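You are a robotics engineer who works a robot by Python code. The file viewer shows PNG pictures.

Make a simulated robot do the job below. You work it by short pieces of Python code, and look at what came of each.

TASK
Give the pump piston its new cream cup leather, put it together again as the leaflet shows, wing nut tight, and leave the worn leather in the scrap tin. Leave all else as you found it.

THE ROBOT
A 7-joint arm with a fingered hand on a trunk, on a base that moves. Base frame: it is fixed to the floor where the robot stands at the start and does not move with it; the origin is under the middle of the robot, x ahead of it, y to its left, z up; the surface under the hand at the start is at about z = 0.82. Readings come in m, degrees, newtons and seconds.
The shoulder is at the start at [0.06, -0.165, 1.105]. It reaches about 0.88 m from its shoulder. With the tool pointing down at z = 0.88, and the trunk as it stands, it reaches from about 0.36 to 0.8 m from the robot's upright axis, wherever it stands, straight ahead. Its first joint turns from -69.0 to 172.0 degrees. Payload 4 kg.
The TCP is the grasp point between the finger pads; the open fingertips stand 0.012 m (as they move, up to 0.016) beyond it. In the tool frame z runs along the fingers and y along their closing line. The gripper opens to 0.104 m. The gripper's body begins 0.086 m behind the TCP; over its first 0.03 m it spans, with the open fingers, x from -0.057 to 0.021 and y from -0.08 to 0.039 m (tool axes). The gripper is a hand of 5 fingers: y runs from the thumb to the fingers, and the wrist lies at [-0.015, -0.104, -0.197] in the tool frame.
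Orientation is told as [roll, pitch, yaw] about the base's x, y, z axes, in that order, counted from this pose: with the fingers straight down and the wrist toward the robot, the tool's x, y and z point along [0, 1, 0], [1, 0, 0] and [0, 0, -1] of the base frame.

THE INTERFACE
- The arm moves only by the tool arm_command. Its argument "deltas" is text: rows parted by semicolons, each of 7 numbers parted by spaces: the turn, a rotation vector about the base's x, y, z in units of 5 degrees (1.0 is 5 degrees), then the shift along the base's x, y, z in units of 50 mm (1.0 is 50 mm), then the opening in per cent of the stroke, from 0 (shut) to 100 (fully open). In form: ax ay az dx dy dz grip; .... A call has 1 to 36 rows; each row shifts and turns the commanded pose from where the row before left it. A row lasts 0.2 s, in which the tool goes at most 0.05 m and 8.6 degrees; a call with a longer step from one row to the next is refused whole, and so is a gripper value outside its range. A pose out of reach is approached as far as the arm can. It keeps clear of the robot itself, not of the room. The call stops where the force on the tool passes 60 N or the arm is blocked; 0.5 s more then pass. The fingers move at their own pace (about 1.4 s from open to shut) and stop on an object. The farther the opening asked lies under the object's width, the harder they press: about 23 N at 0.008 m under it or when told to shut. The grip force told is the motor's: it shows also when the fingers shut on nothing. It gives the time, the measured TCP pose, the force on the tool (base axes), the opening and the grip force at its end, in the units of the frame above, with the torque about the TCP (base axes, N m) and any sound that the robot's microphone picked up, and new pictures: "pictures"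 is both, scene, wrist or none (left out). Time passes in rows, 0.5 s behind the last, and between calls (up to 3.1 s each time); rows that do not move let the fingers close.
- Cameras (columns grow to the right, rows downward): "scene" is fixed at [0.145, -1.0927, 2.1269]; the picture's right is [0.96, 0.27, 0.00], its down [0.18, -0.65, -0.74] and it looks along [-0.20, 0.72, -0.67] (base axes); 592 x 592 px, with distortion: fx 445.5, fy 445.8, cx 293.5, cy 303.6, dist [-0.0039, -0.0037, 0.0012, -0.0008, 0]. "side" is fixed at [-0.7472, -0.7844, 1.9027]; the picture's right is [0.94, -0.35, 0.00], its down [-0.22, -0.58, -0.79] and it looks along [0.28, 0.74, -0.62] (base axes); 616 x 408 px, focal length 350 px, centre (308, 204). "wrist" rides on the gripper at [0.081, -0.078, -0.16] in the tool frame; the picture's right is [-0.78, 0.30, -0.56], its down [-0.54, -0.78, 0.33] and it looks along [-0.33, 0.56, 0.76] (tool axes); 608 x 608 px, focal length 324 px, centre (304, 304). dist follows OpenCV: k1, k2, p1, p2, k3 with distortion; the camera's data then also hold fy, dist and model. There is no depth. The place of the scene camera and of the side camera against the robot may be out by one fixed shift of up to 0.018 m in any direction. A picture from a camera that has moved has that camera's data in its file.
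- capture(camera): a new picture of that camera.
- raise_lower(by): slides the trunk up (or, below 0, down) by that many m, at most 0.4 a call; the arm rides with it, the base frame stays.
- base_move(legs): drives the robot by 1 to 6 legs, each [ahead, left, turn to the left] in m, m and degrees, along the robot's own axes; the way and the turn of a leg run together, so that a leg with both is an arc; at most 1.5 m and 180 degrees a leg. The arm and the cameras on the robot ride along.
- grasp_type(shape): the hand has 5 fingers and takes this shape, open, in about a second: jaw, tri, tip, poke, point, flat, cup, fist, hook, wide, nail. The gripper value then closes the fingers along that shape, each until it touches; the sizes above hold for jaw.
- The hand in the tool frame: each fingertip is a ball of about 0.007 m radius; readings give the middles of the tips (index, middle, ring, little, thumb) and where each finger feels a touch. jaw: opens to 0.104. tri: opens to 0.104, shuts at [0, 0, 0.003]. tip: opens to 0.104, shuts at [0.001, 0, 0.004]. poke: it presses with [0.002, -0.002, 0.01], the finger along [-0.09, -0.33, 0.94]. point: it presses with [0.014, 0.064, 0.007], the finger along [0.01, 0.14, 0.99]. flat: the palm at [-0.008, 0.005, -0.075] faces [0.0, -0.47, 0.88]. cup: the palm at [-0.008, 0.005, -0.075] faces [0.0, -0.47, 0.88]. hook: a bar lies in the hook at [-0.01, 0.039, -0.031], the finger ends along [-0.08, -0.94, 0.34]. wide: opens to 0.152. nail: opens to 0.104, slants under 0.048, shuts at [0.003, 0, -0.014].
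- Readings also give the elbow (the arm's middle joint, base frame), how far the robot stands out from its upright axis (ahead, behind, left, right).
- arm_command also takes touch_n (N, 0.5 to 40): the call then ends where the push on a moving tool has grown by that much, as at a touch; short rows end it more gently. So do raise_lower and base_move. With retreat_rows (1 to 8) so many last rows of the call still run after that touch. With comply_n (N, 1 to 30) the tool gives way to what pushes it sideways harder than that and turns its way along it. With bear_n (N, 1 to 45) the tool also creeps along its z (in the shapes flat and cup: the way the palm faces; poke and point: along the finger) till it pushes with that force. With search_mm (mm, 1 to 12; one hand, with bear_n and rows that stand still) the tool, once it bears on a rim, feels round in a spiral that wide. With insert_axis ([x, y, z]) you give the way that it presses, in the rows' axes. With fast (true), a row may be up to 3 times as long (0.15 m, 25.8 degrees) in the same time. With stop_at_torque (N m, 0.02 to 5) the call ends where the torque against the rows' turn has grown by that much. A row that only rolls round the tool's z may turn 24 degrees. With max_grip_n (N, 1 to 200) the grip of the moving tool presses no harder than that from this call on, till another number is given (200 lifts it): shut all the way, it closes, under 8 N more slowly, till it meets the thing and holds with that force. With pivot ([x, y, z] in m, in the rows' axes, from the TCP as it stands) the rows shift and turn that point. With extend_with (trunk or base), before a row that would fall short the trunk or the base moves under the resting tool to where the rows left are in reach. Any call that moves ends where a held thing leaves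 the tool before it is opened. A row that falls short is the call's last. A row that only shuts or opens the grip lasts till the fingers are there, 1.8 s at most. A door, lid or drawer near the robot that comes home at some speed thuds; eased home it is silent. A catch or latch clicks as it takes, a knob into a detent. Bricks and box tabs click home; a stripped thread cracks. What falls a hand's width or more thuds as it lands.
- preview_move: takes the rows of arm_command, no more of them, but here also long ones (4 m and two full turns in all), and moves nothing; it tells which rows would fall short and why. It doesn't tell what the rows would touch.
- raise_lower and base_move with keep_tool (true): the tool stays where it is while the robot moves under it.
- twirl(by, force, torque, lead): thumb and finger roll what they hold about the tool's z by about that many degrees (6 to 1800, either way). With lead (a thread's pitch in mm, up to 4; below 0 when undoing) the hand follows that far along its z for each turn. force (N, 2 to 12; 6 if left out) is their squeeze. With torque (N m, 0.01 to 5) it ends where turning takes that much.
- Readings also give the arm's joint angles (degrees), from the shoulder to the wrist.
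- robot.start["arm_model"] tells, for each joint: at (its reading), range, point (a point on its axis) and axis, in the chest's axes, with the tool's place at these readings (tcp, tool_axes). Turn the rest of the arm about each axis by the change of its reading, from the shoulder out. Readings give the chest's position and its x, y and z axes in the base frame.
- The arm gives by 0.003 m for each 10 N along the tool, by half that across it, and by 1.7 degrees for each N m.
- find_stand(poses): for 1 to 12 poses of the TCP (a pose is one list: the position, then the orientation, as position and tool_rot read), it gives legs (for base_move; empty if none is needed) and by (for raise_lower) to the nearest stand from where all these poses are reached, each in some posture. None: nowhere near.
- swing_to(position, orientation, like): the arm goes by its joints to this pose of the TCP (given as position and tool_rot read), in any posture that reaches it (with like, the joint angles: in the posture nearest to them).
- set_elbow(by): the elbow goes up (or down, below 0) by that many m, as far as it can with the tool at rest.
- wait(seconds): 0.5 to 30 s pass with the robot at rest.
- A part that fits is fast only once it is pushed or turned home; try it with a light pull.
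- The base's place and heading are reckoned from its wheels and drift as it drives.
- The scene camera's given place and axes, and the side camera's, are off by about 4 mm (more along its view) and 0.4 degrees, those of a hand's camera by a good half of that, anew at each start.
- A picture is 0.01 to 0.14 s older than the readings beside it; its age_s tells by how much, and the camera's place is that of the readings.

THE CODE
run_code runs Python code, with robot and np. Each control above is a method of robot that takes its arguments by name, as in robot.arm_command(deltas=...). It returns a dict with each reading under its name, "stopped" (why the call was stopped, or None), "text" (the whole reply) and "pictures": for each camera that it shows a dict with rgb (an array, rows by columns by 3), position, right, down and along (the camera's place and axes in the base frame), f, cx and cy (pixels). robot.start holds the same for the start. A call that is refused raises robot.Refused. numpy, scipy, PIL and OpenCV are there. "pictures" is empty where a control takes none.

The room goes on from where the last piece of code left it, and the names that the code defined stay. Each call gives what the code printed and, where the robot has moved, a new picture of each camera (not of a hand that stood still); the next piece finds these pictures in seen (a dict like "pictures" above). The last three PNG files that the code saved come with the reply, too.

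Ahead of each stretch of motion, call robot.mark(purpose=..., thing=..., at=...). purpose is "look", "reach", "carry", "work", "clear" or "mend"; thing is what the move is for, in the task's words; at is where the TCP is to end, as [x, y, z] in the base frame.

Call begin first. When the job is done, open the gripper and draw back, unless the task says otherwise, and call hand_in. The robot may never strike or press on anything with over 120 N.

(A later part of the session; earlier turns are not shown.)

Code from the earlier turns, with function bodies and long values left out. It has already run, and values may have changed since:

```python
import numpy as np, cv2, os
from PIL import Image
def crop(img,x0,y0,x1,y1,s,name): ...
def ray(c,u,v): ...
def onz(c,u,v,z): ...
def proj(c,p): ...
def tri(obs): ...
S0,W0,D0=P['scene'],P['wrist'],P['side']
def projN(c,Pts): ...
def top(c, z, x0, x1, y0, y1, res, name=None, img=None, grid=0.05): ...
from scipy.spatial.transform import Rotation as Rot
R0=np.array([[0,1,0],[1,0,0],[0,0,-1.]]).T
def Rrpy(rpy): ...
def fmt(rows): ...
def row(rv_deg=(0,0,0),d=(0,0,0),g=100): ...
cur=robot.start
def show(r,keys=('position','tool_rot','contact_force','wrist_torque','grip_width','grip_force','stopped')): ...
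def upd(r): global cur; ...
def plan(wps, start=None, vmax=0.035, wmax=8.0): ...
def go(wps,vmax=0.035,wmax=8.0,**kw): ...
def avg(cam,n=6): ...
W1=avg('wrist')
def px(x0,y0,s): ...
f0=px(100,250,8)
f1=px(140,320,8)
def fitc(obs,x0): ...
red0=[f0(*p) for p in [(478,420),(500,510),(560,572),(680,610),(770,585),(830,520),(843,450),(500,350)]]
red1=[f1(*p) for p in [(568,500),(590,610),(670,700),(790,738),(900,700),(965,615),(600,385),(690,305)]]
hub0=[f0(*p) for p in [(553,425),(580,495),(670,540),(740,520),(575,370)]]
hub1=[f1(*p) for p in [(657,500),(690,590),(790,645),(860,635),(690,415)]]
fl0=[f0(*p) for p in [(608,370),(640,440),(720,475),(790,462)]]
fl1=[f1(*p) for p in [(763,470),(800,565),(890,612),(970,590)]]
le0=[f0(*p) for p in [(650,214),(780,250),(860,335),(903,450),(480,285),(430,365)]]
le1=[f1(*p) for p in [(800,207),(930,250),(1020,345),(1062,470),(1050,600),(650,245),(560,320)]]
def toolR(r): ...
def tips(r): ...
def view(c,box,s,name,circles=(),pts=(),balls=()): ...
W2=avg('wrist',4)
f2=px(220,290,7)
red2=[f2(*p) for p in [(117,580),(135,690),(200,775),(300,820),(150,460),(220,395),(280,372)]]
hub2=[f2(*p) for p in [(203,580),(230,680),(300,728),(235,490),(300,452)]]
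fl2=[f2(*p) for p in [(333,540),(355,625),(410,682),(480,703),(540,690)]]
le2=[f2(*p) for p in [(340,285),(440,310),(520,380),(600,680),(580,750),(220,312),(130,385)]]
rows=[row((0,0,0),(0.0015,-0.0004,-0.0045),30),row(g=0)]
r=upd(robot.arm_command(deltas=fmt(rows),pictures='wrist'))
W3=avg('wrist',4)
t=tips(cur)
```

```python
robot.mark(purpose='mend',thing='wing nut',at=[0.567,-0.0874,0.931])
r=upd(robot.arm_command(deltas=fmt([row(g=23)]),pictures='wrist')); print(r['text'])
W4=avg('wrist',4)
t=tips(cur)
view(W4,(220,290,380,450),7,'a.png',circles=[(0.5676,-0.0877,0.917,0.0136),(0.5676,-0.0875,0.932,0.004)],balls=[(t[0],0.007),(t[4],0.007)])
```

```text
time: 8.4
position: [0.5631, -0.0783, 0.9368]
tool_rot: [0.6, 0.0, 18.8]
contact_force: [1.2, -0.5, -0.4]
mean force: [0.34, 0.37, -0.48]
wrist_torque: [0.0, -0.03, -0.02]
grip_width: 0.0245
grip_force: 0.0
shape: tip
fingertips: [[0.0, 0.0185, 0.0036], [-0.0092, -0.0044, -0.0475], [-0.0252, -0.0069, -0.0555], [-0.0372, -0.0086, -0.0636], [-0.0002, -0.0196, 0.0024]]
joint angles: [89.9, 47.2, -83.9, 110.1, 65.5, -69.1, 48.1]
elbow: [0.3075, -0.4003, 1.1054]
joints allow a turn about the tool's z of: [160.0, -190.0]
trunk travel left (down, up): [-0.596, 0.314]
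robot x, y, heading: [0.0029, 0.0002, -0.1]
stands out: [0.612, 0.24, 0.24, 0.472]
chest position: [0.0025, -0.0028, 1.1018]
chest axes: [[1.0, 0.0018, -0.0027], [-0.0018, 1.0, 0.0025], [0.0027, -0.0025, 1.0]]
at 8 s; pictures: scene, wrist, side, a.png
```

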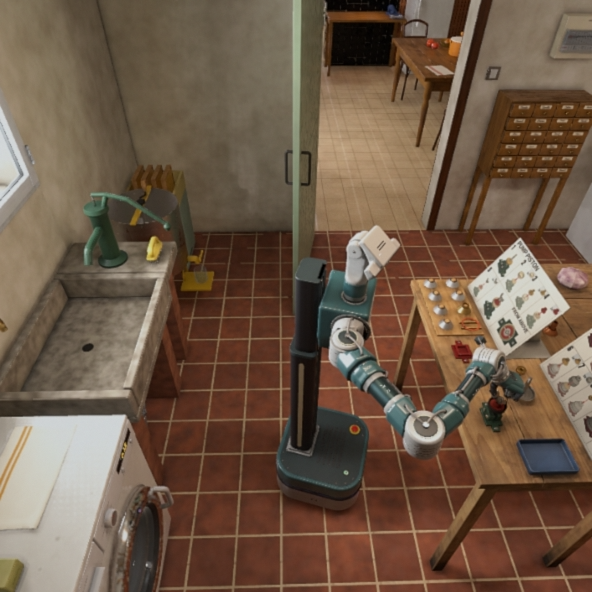

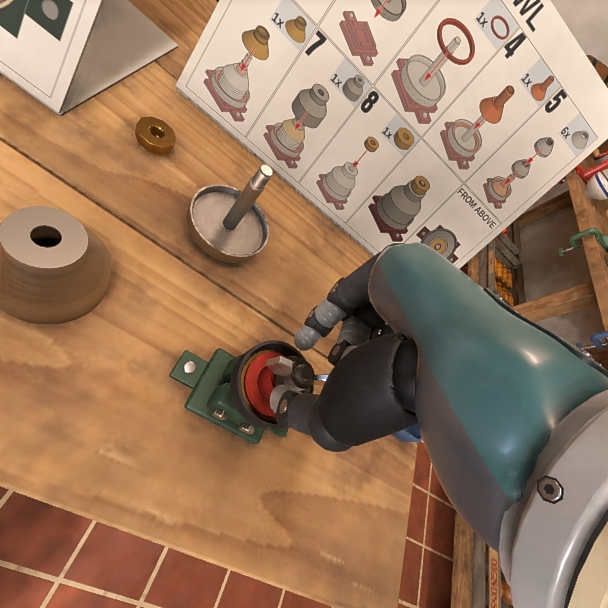

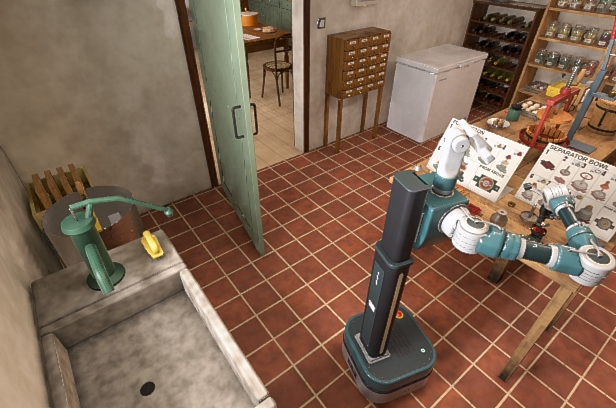

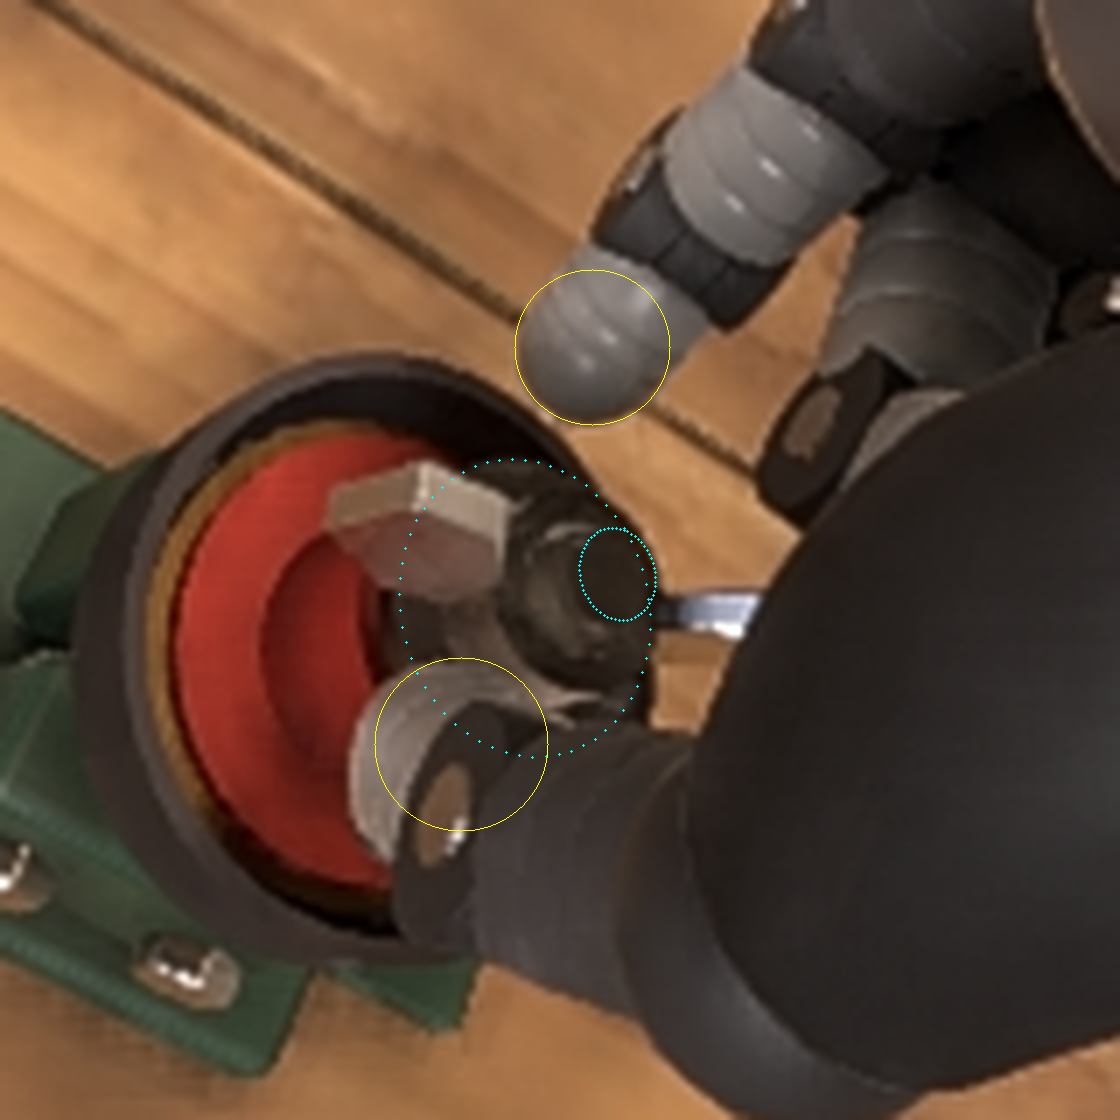

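```python
AX=np.array([0.5675,-0.0875])
robot.mark(purpose='work',thing='wing nut',at=[*AX,0.932])
rows=plan([([*AX,0.932],[0,0,30],23,2),([*AX,0.932],[0,0,70],22,3),([*AX,0.932],[0,0,105],22,7)],wmax=8.4)
r=upd(robot.arm_command(deltas=fmt(rows),stop_at_torque=0.8,pictures='wrist')); print(r['text'])
W5=avg('wrist',4)
t=tips(cur)
view(W5,(220,290,380,450),7,'a.png',circles=[(0.5676,-0.0877,0.917,0.0136),(0.5676,-0.0875,0.932,0.004)],balls=[(t[0],0.007),(t[4],0.007)])
```

```text
time: 11.6
position: [0.572, -0.0927, 0.9297]
tool_rot: [-0.9, -1.0, 104.6]
contact_force: [5.0, 4.0, 4.4]
wrist_torque: [0.09, -0.02, -0.08]
grip_width: 0.0223
grip_force: 0.1
shape: tip
fingertips: [[0.0, 0.0185, 0.0036], [-0.0092, -0.0031, -0.0472], [-0.0252, -0.0069, -0.0555], [-0.0366, -0.009, -0.062], [0.0003, -0.0197, 0.003]]
touch: [[0.0004, 0.0173, 0.0069], -, -, -, -]
joint angles: [83.1, 38.2, -73.6, 75.2, 116.3, -84.9, -67.6]
elbow: [0.3358, -0.3587, 1.0747]
joints allow a turn about the tool's z of: [230.0, -100.0]
trunk travel left (down, up): [-0.596, 0.314]
robot x, y, heading: [0.0029, 0.0003, -0.1]
stands out: [0.666, 0.24, 0.24, 0.437]
chest position: [0.0047, -0.0005, 1.1017]
chest axes: [[1.0, 0.0022, -0.0037], [-0.0022, 1.0, 0.0014], [0.0037, -0.0014, 1.0]]
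at 12 s; pictures: scene, wrist, side, a.png
```

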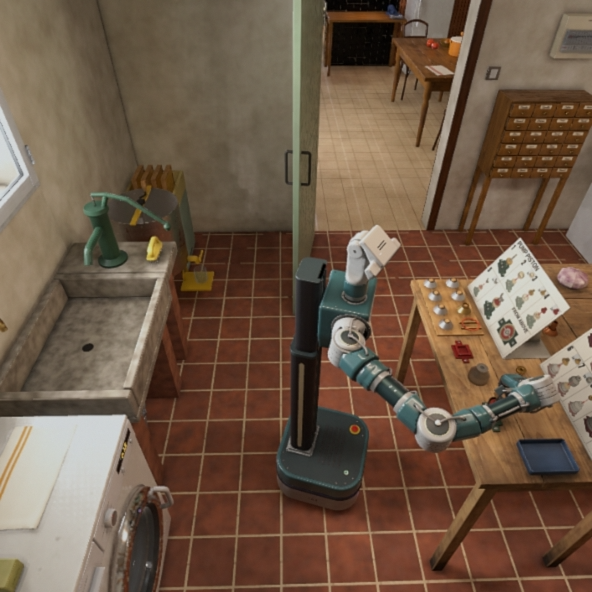

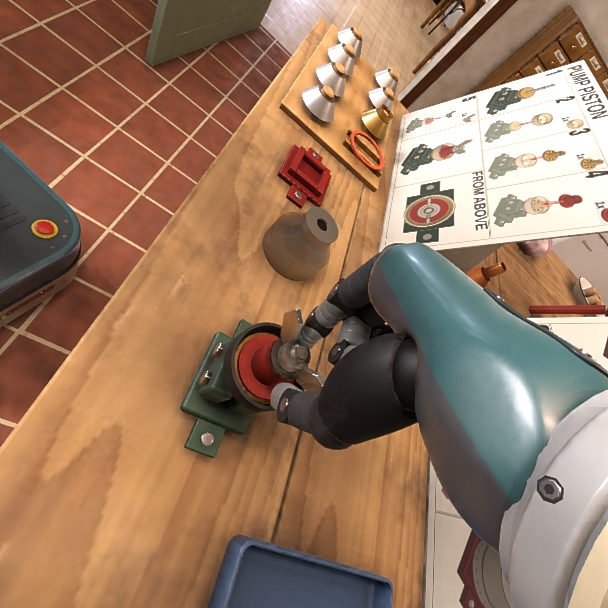

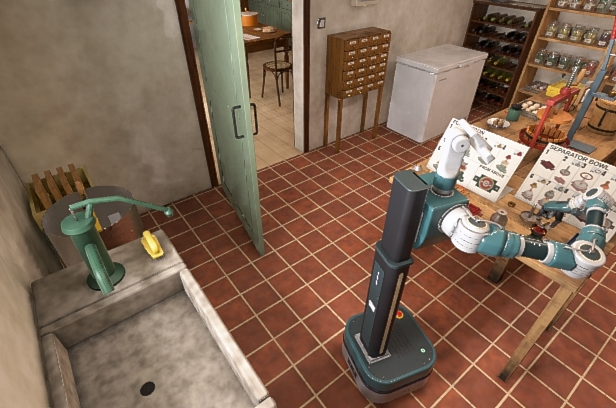

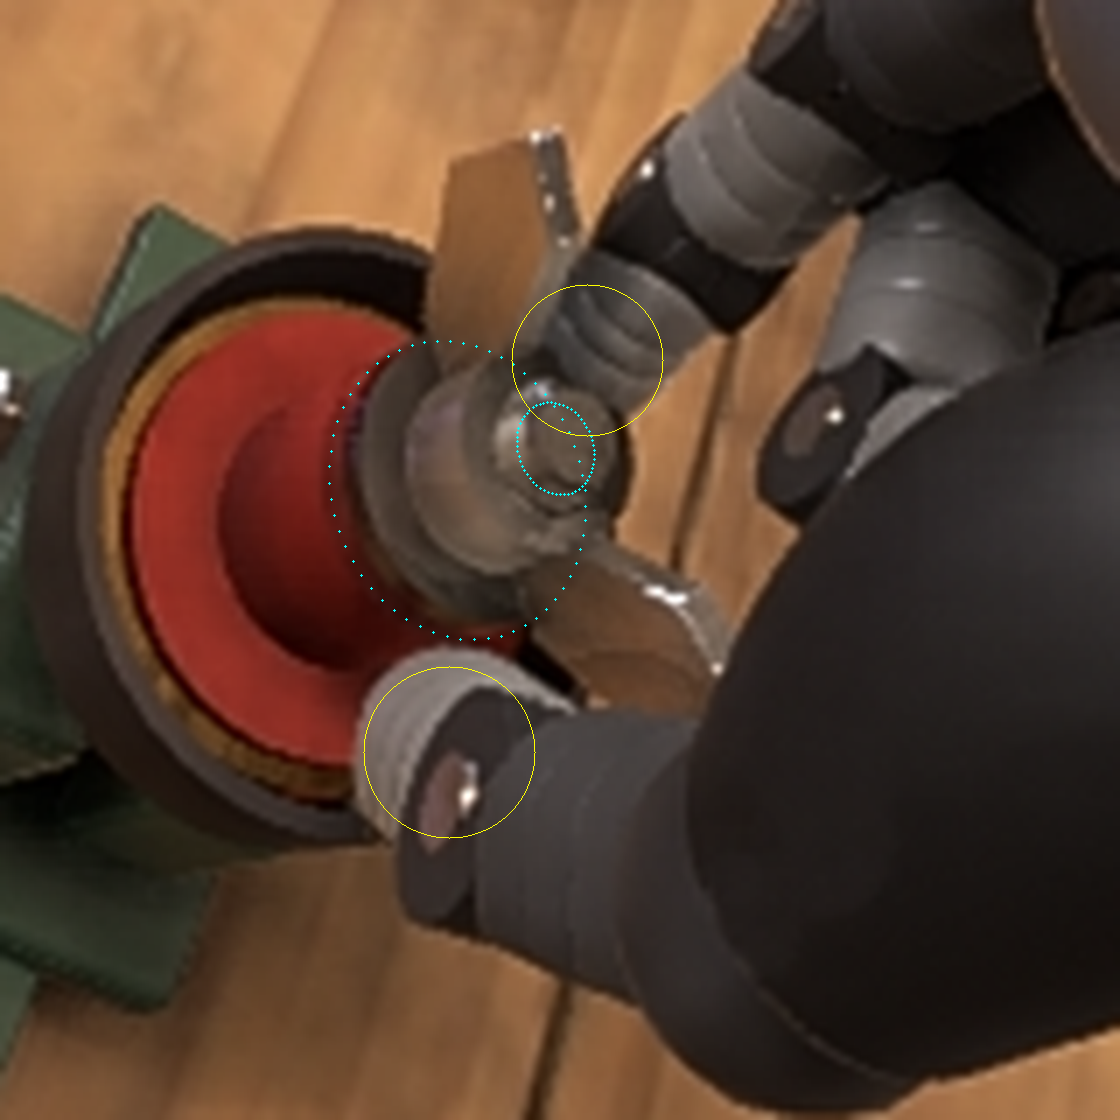

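```python
r=robot.preview_move(deltas=fmt([row(g=22)])); print(r['text']); print(r.keys())
print(tips(cur).round(4))
crop(W5['rgb'],380,60,608,260,6,'a.png')
```

```text
every row is in reach
fingertips at the last pose, as now bent (base frame): [[0.565, -0.076, 0.923], [0.579, -0.097, 0.974], [0.596, -0.097, 0.982], [0.607, -0.096, 0.989], [0.575, -0.114, 0.924]]
dict_keys(['stopped', 'text', 'every row is in reach', 'fingertips at the last pose, as now bent (base frame)', 'pictures'])
[[ 0.5674 -0.0747  0.9264]
 [ 0.5812 -0.0944  0.977 ]
 [ 0.5975 -0.0942  0.9855]
 [ 0.609  -0.0935  0.9921]
 [ 0.5767 -0.1118  0.9264]]
at 12 s; pictures: scene, wrist, side, a.png
```

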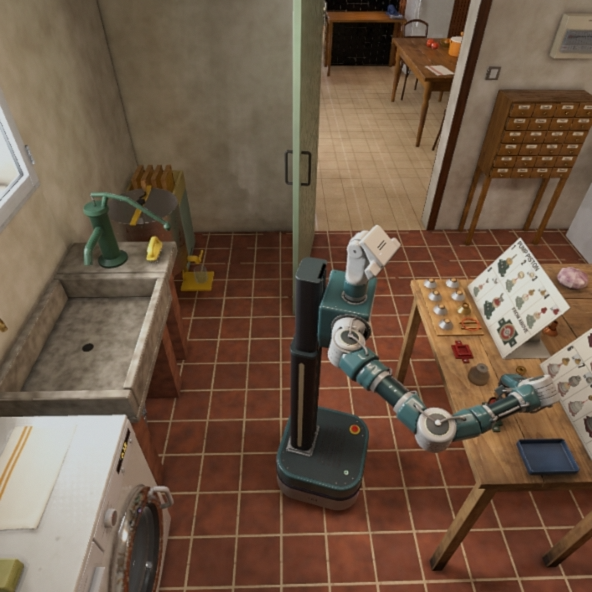

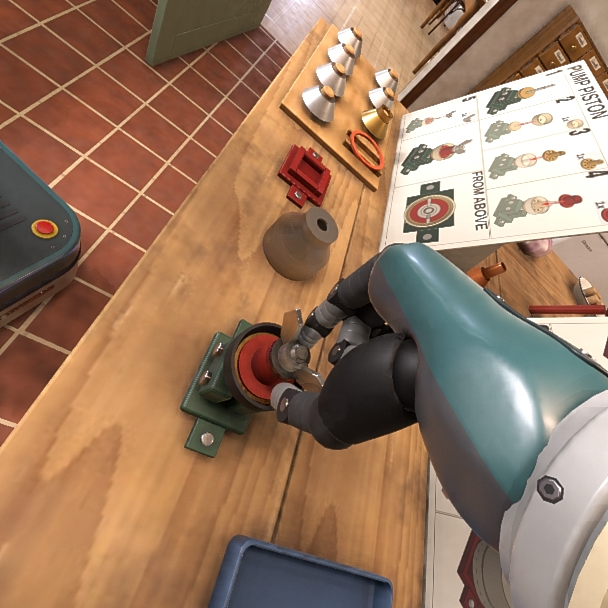

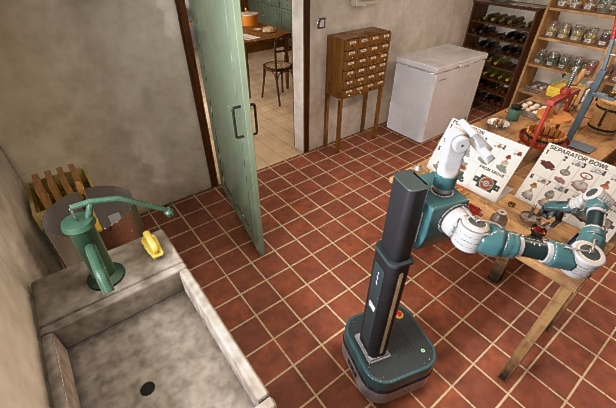

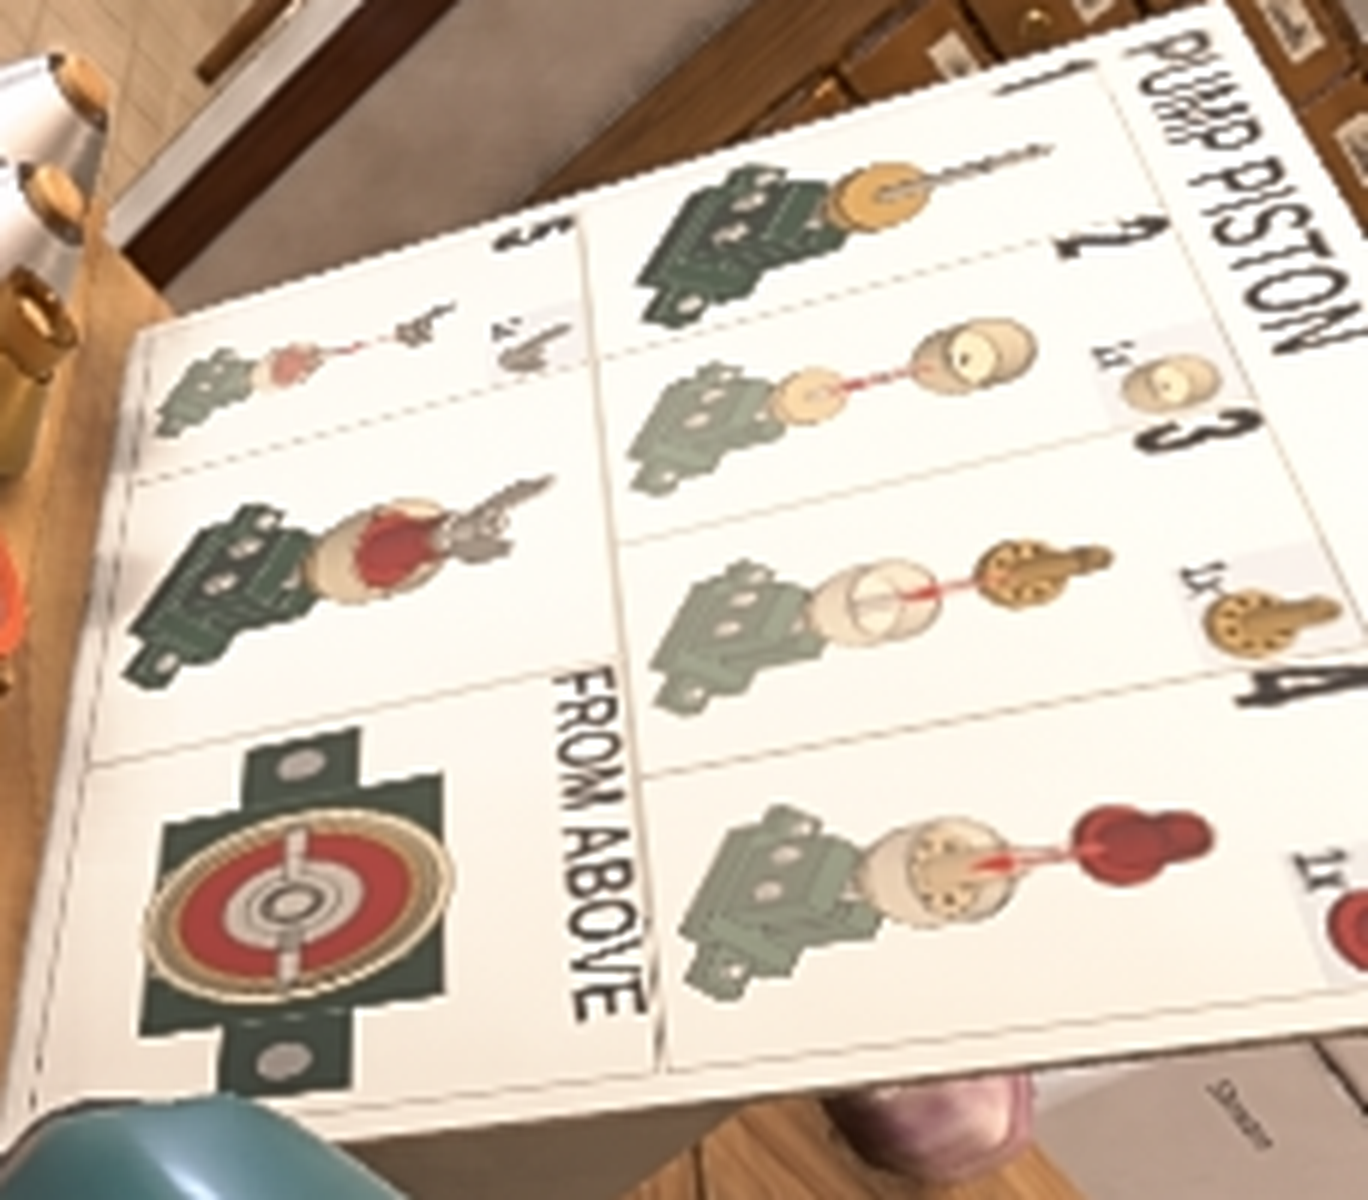

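```python
S5=avg('scene'); D5=avg('side')
crop(W0['rgb'],100,380,260,470,7,'a.png')
crop(S5['rgb'],470,230,592,400,8,'b.png')
crop(W5['rgb'],260,0,608,330,4,'c.png')
```

```text
at 12 s; pictures: a.png, b.png, c.png
```

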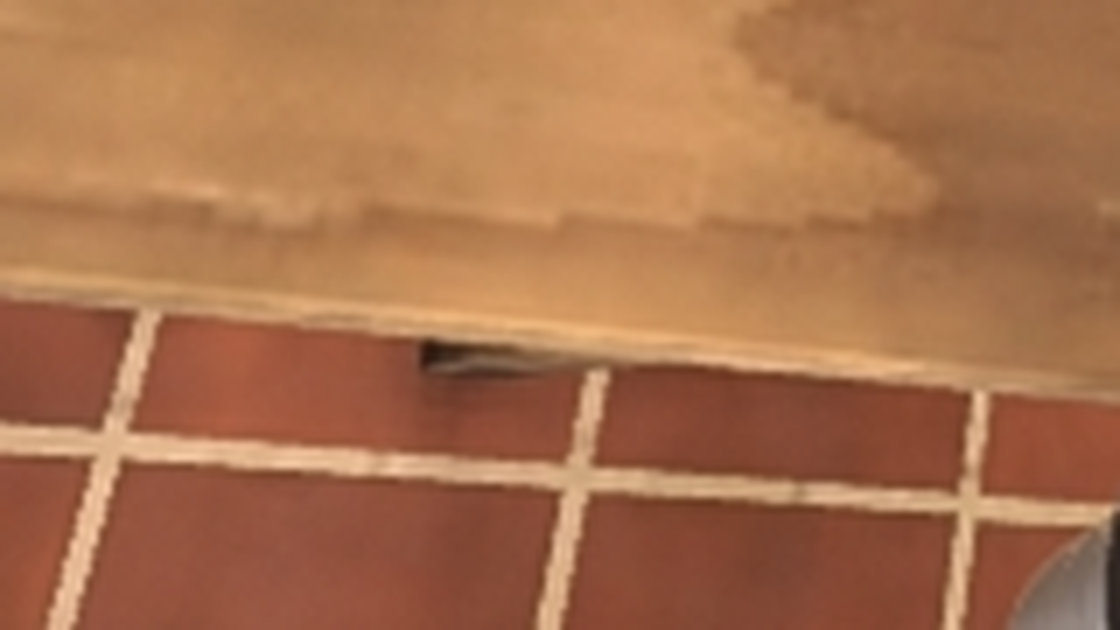

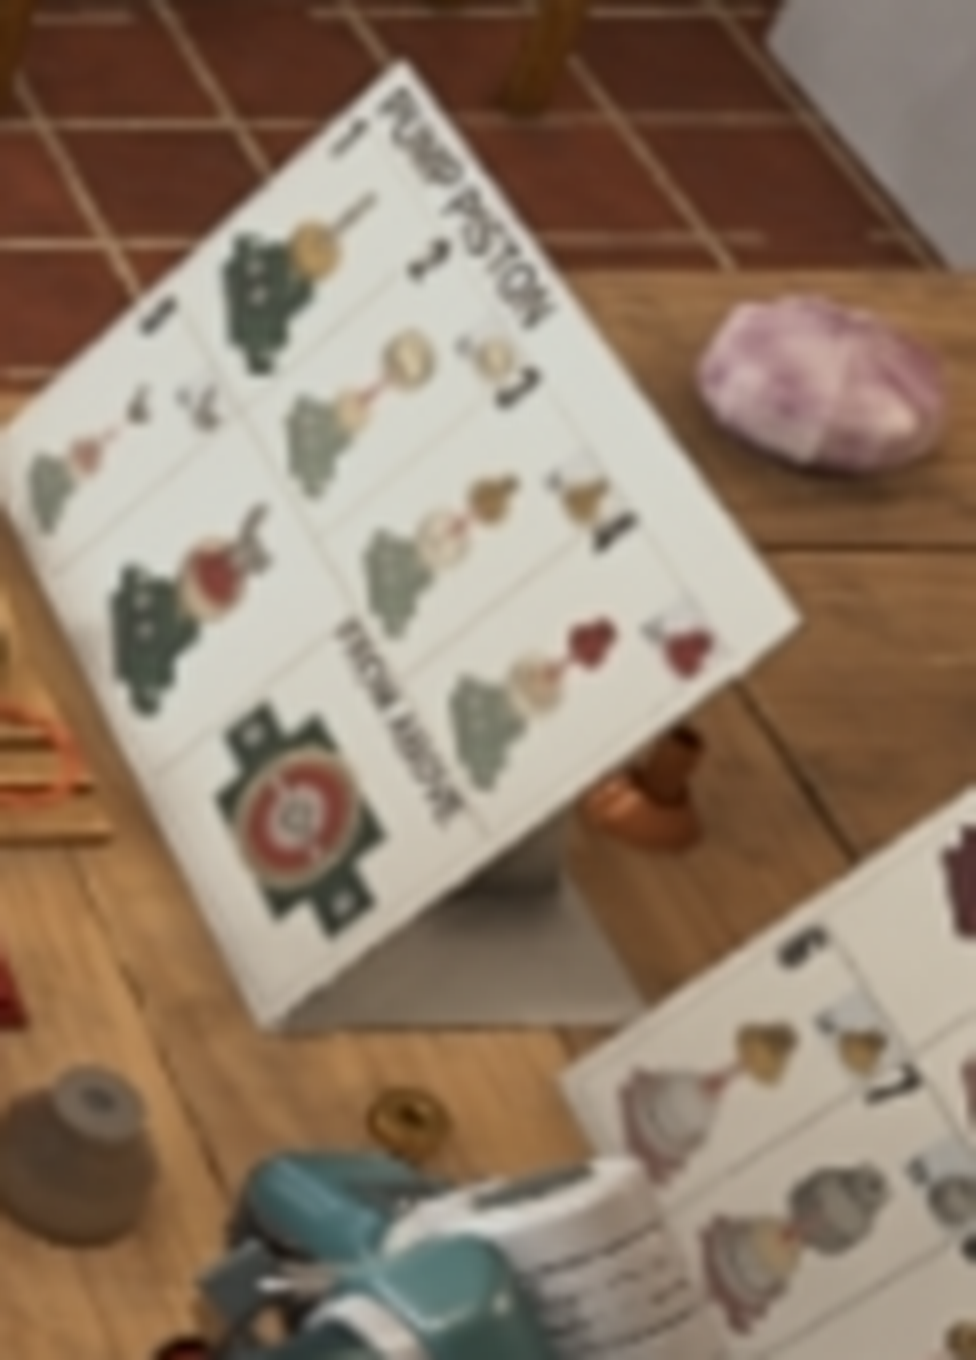

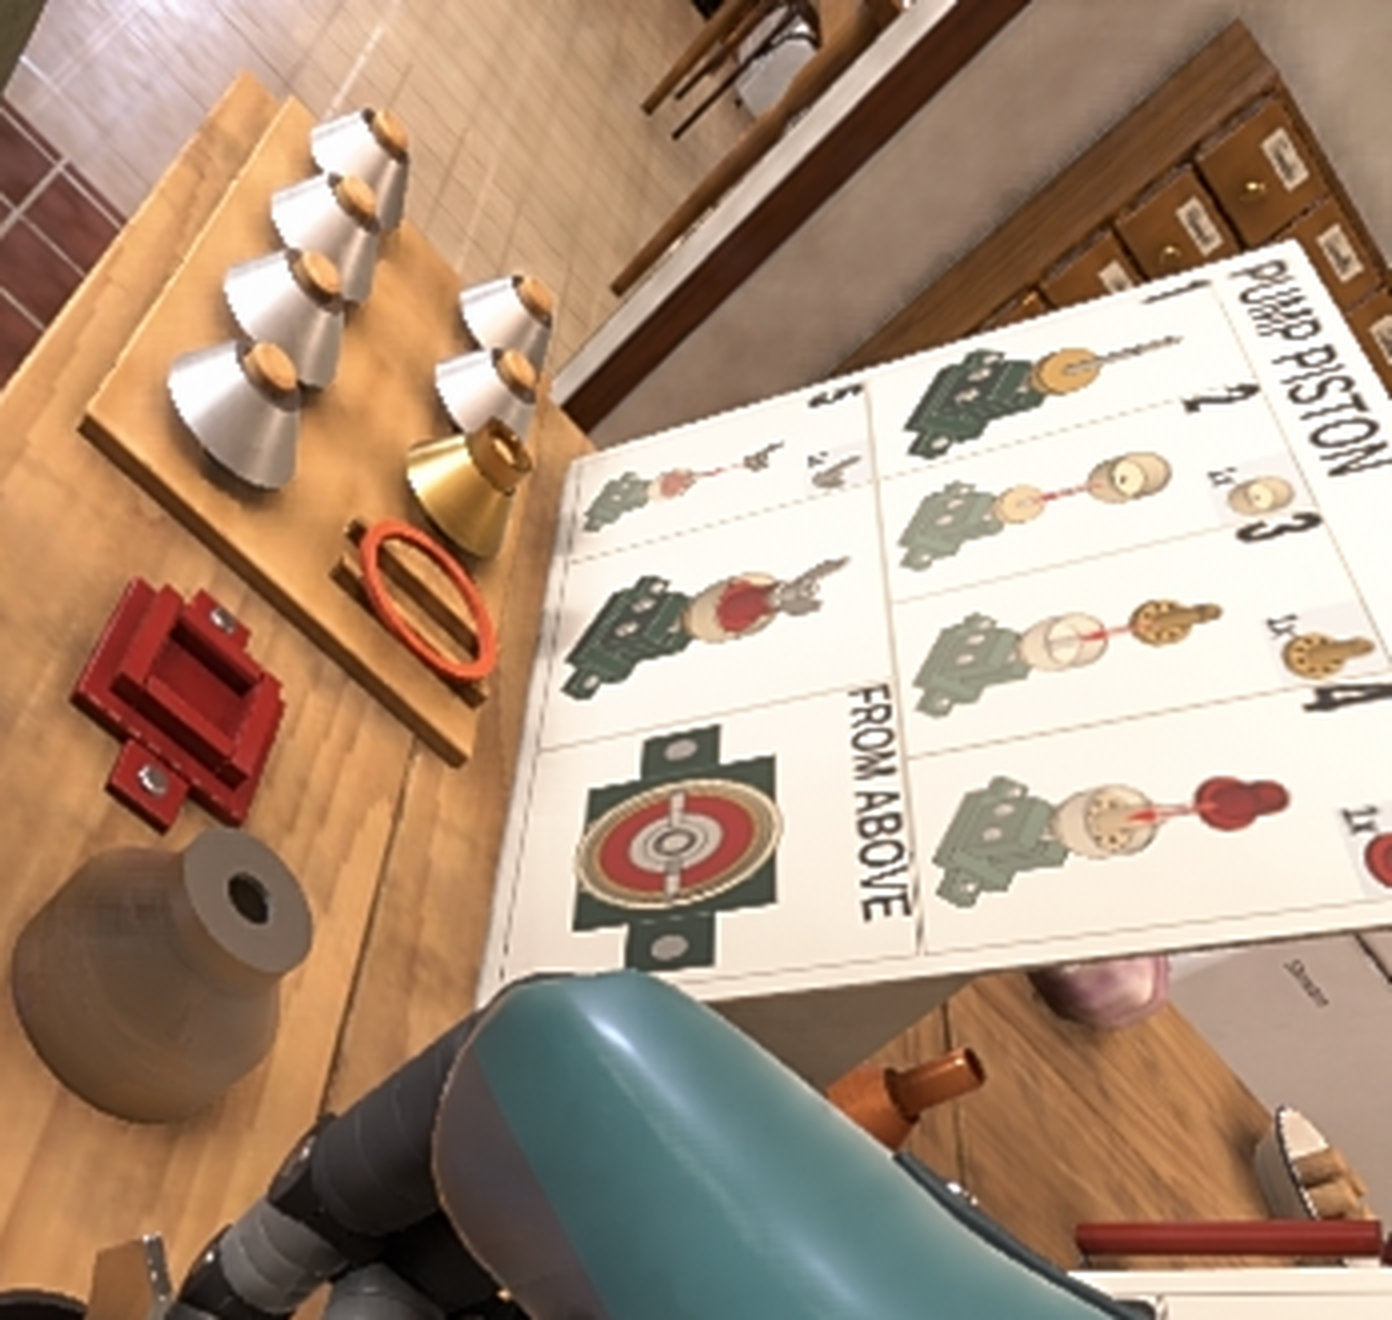

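```python
KEY='fingertips at the last pose, as now bent (base frame)'
def cmdpose(n=10,g=None):
    g=cur['grip_width']/0.104*100 if g is None else g
    acc=[]
    for k in range(n):
        o=np.ones(3)*(k+0.5-n/2)*0.001/n
        acc.append(np.array(robot.preview_move(deltas=fmt([row(d=o,g=min(100,max(0,g)))]))[KEY])-o)
    B=np.mean(acc,0); A=np.array(cur['fingertips'])
    Rr,rs=Rot.align_vectors(B-B.mean(0),A-A.mean(0))
    p=B.mean(0)-Rr.apply(A.mean(0))
    return p,Rot.from_matrix(Rr.as_matrix()@R0.T).as_euler('xyz',degrees=True),rs
print(cmdpose())
f5=px(220,290,7)
red5=[f5(*p) for p in [(132,520),(155,630),(220,720),(320,765),(165,400),(230,335),(320,308),(390,330)]]
hub5=[f5(*p) for p in [(218,520),(245,610),(330,670),(240,450),(300,415)]]
le5=[f5(*p) for p in [(330,226),(420,248),(230,245),(130,320)]]
fl5=[f5(*p) for p in [(355,460),(385,550),(450,610),(510,622),(380,380)]]
print('red disc',fitc([(W0,red0),(W1,red1),(W2,red2),(W5,red5)],[0.565,-0.088,0.9,0.024]))
print('red hub',fitc([(W0,hub0),(W1,hub1),(W2,hub2),(W5,hub5)],[0.565,-0.088,0.9,0.014]))
print('flange',fitc([(W0,fl0),(W1,fl1),(W2,fl2),(W5,fl5)],[0.565,-0.088,0.92,0.014]))
print('leather rim',fitc([(W0,le0),(W1,le1),(W2,le2),(W5,le5)],[0.565,-0.088,0.9,0.03]))
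print(tri([(W0,*f0(757,325)),(W1,*f1(965,440)),(W2,*f2(555,515)),(W5,*f5(572,445))]))
for z in (0.936,0.94):
    a=onz(W5,*f5(545,133),z); b=onz(W5,*f5(720,665),z); print(a,b,(a+b)/2,np.linalg.norm(a-b),np.degrees(np.arctan2(*(a-b)[[1,0]])))
```

```text
(array([ 0.570235  , -0.09482301,  0.92648258]), array([ -0.89834655,  -0.81112872, 104.07805156]), np.float64(0.001001834368568634))
red disc (array([ 0.5673, -0.0871,  0.8935,  0.0225]), np.float64(0.75))
red hub (array([ 0.5676, -0.0871,  0.8933,  0.0138]), np.float64(1.0))
flange (array([ 0.5667, -0.0867,  0.921 ,  0.0139]), np.float64(0.81))
leather rim (array([ 0.567 , -0.0869,  0.8983,  0.0293]), np.float64(0.58))
(array([ 0.56741222, -0.08714262,  0.93286993]), [array([-0.4,  0.5]), array([ 0.7, -1.1]), array([ 0.9, -0.5]), array([-1.4, -0.5])])
[ 0.54883956 -0.06773041  0.936     ] [ 0.58920061 -0.09364149  0.936     ] [ 0.56902009 -0.08068595  0.936     ] 0.04796246704804696 147.30026109154244
[ 0.54786273 -0.0709631   0.94      ] [ 0.5871679  -0.09619632  0.94      ] [ 0.56751531 -0.08357971  0.94      ] 0.046707726248883 147.3002610915425
at 12 s; pictures: scene, wrist, side
```

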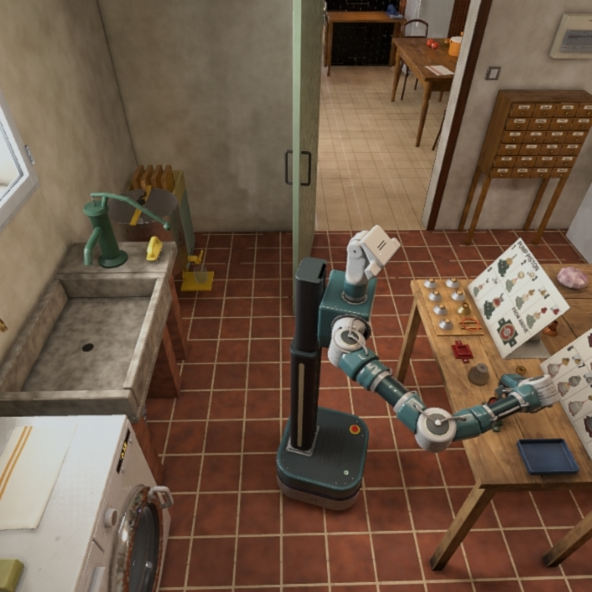

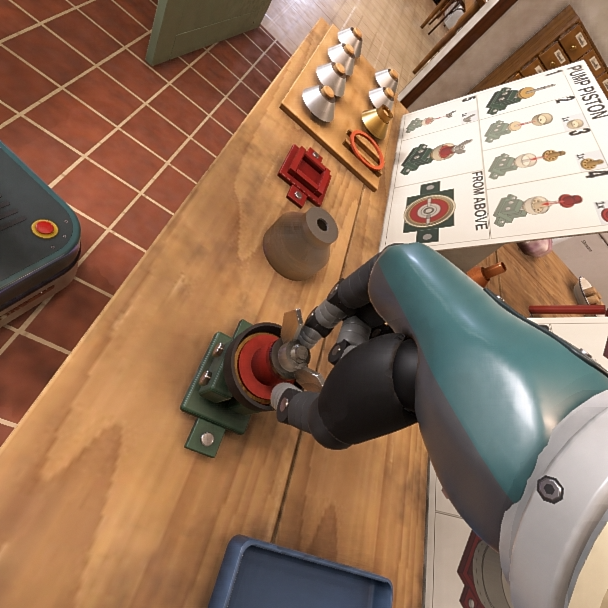

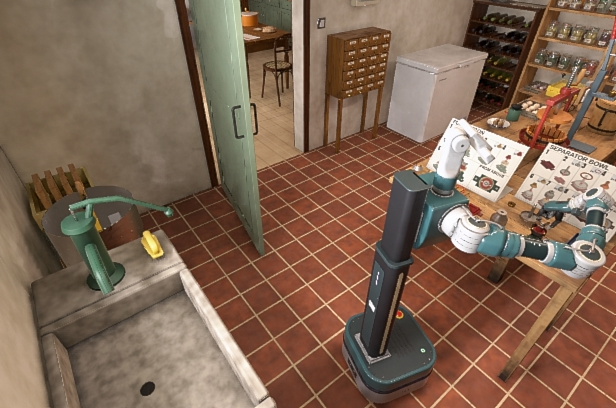

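```python
AX=np.array([0.5671,-0.087])
def onplane(c,u,v,ang,off=0):
    e=np.array([np.cos(np.radians(ang)),np.sin(np.radians(ang)),0]); n=np.array([-e[1],e[0],0])
    o,d=ray(c,u,v); p0=np.array([*AX,0]); 
    if (o-p0)@n<0: n=-n
    t=((p0+n*off-o)@n)/(d@n); p=o+t*d; return np.round([(p-p0)@e,p[2]],4)
for p in [(440,375),(425,280),(450,162),(528,137),(548,235),(520,350),(600,565),(660,600),(715,670),(585,695),(525,610)]:
    print(p,onplane(W5,*f5(*p),147.3,0.002))
view(W5,(240,290,340,400),11,'a.png',circles=[(*AX,0.921,0.0135),(*AX,0.922,0.0095),(*AX,0.931,0.008),(*AX,0.933,0.004),(*AX,0.918,0.014)])
```

```text
(440, 375) [0.009  0.9215]
(425, 280) [0.0173 0.9237]
(450, 162) [0.0255 0.9326]
(528, 137) [0.0238 0.944 ]
(548, 235) [0.0157 0.9425]
(520, 350) [0.008  0.9339]
(600, 565) [-0.0112  0.9354]
(660, 600) [-0.0152  0.9416]
(715, 670) [-0.0216  0.9455]
(585, 695) [-0.0211  0.9278]
(525, 610) [-0.0128  0.9231]
at 12 s; pictures: a.png
```

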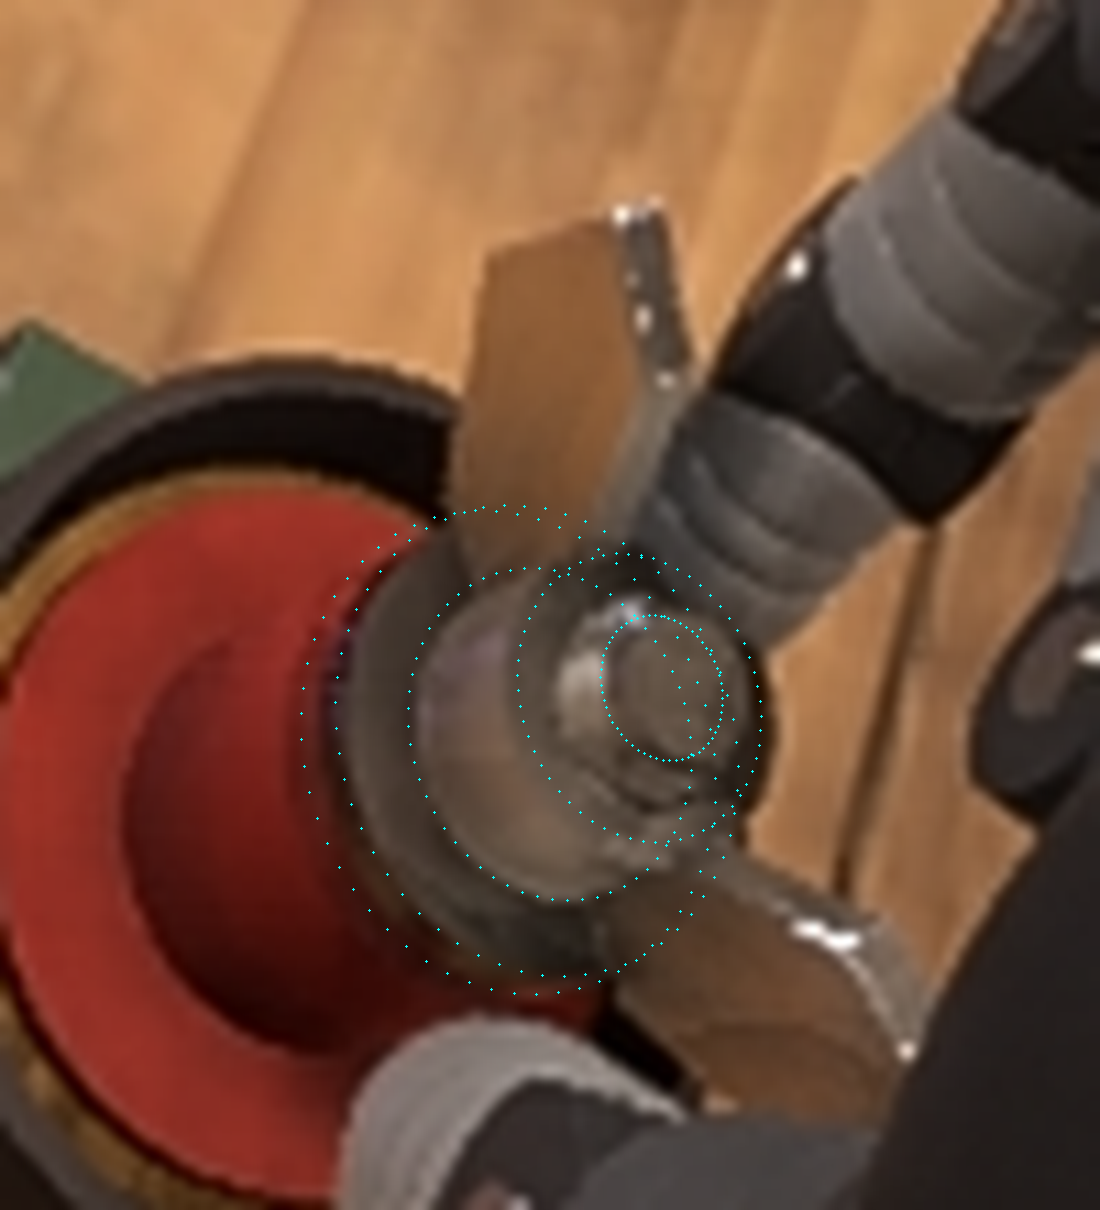

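```python
cp,cr,_=cmdpose(); C=[cp,Rot.from_euler('xyz',cr,degrees=True)]
def Y(a): return Rot.from_euler('z',a,degrees=True)
def mk(wps,vmax=0.035,wmax=8.3):
    p,R=C[0].copy(),C[1]; rows=[]
    for w in wps:
        q=np.array(w[0],float); Q=w[1] if isinstance(w[1],Rot) else (Y(w[1]) if np.isscalar(w[1]) else Rot.from_euler('xyz',w[1],degrees=True))
        rv=(Q*R.inv()).as_rotvec(degrees=True)
        n=max(1,int(np.ceil(np.linalg.norm(q-p)/vmax-1e-6)),int(np.ceil(np.linalg.norm(rv)/wmax-1e-6)),w[3] if len(w)>3 else 1)
        rows+=[row(rv/n,(q-p)/n,w[2]) for i in range(n)]
        p=q;R=Q
    return rows,p,R
def sync():
    cp,cr,_=cmdpose(); C[0]=cp; C[1]=Rot.from_euler('xyz',cr,degrees=True); return cp.round(4),cr.round(1)
def brief(r):
    skip=('joint','elbow','trunk','robot x','stands','chest','shape')
    print(' | '.join(l for l in r['text'].split('\n') if not l.startswith(skip)))
def mv(wps,vmax=0.035,wmax=8.3,**kw):
    rows,p,R=mk(wps,vmax,wmax)
    r=upd(robot.arm_command(deltas=fmt(rows),**kw)); C[0]=p; C[1]=R
    brief(r)
    if r['stopped'] or any(k in kw for k in ('bear_n','comply_n')): print('sync',sync())
    return r
def idx_y(g): return 0.007+g/100*0.104/2*0.97
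def spin_wp(ang,zb,yaw,g=50,rad=0.0195,gy=None):
    f=AX+rad*np.array([np.cos(np.radians(ang)),np.sin(np.radians(ang))])
    t=f-idx_y(g if gy is None else gy)*np.array([np.cos(np.radians(yaw)),np.sin(np.radians(yaw))])
    return ([t[0],t[1],zb+0.004],yaw,g)
wps=[spin_wp(100,0.933,104,50,gy=30),spin_wp(108,0.934,100,50)]
for k in range(1,12):
    wps.append(spin_wp(108+(437.5-108)*k/11,0.934+0.001*k/11,100-82*k/11))
robot.mark(purpose='work',thing='wing nut',at=[float(x) for x in wps[-1][0]])
r=mv(wps,pictures='wrist',stop_at_torque=None) if False else mv(wps,pictures='wrist')
W6=avg('wrist',4)
t=tips(cur)
view(W6,(240,280,360,400),9,'a.png',circles=[(*AX,0.921,0.013),(*AX,0.893,0.0225),(*AX,0.932,0.008),(*AX,0.933,0.004)],balls=[(t[0],0.007)])
```

```text
time: 14.9 | position: [0.5425, -0.0781, 0.9406] | tool_rot: [0.5, 0.4, 18.3] | contact_force: [2.5, -1.8, 0.4] | wrist_torque: [0.02, -0.01, -0.07] | grip_width: 0.059 | grip_force: 0.0 | fingertips: [[0.0002, 0.0379, 0.0045], [-0.0092, -0.0031, -0.0472], [-0.0252, -0.0069, -0.0555], [-0.0366, -0.009, -0.062], [-0.0001, -0.0342, 0.0027]] | touch: [[0.0017, 0.0326, 0.0036], -, -, -, -]
at 16 s; pictures: scene, wrist, side, a.png
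```

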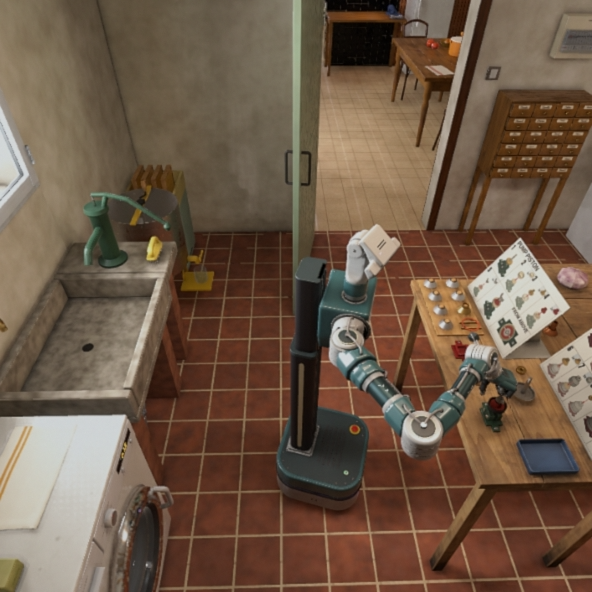

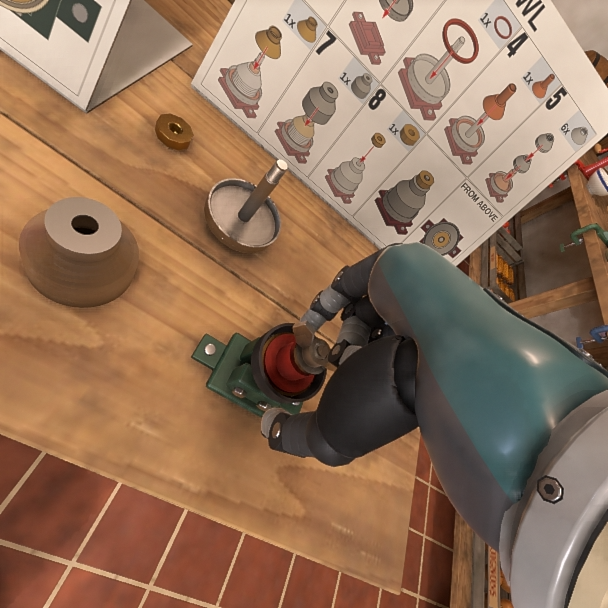

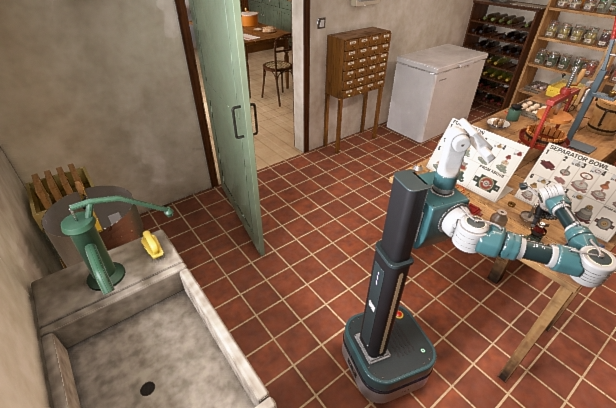

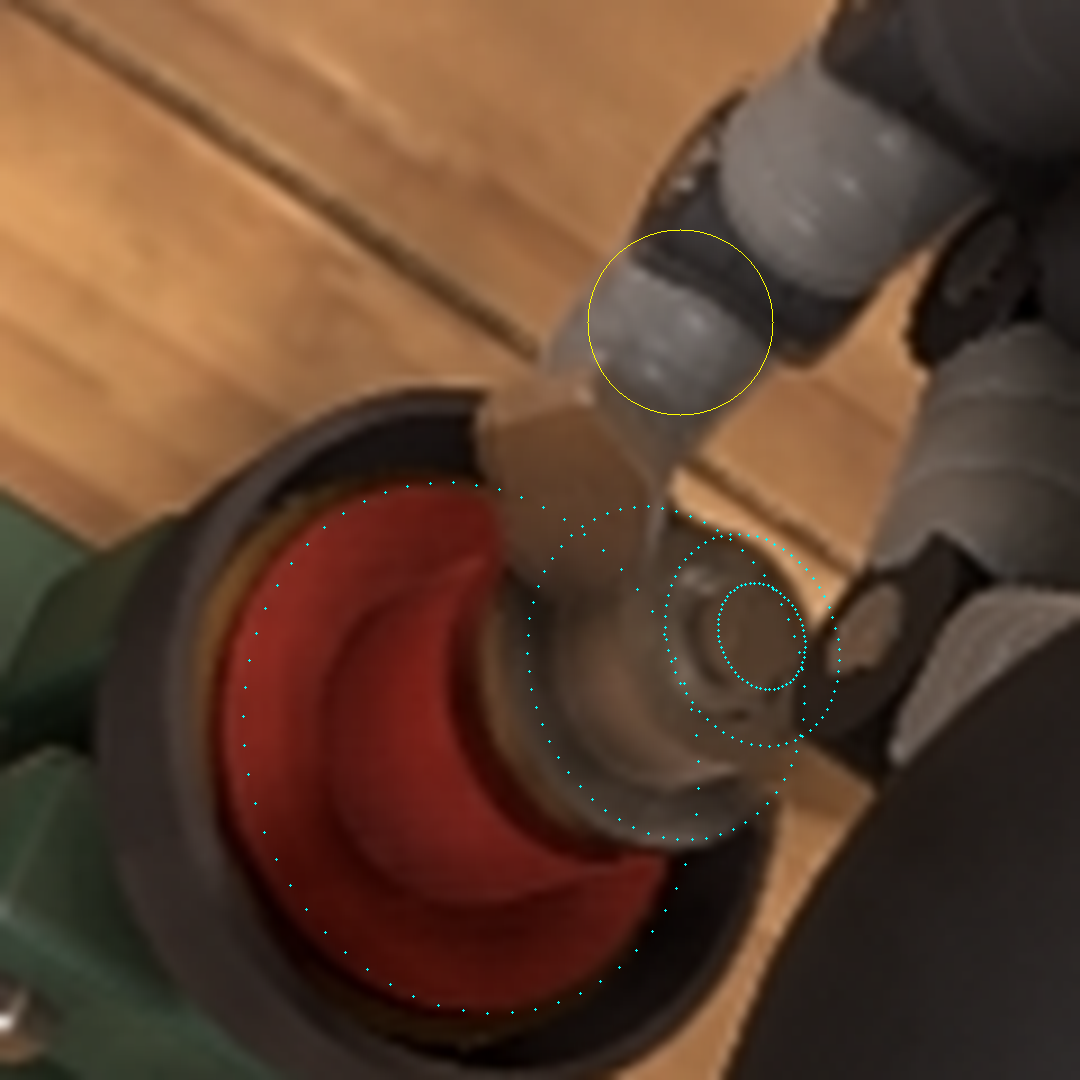

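```python
print({a:b for a,b in W6.items() if a!='rgb'})
print({a:b for a,b in cur['pictures']['wrist'].items() if a!='rgb'})
rr=robot.capture(camera='wrist'); print(rr['text'])
def big(c,ctr,half,s,gam=0.7):
    u,v=proj(c,ctr); x0=int(u-half); y0=int(v-half)
    a=c['rgb'][y0:y0+2*half,x0:x0+2*half].astype(float)/255
    return np.array(Image.fromarray((a**gam*255).astype(np.uint8)).resize((2*half*s,2*half*s),Image.LANCZOS)),(x0,y0)
a,o2=big(W2,[*AX,0.918],36,11); b,o6=big(W6,[*AX,0.918],36,11); print(o2,o6)
Image.fromarray(np.hstack([a,b])).save('a.png')
```

```text
{'position': array([ 0.4425, -0.026 ,  1.1024]), 'right': array([ 0.5347, -0.645 ,  0.546 ]), 'down': array([-0.5701, -0.7523, -0.3304]), 'along': array([ 0.6238, -0.1346, -0.7699]), 'f': 324.1, 'cx': 304.0, 'cy': 304.0, 'age_s': 0.028}
{'position': array([ 0.4437, -0.0273,  1.1022]), 'right': array([ 0.5298, -0.6489,  0.546 ]), 'down': array([-0.5724, -0.7487, -0.3344]), 'along': array([ 0.6258, -0.1354, -0.7682]), 'f': 324.1, 'cx': 304.0, 'cy': 304.0, 'age_s': 0.046}
taken
(250, 331) (275, 318)
at 16 s; pictures: a.png
```

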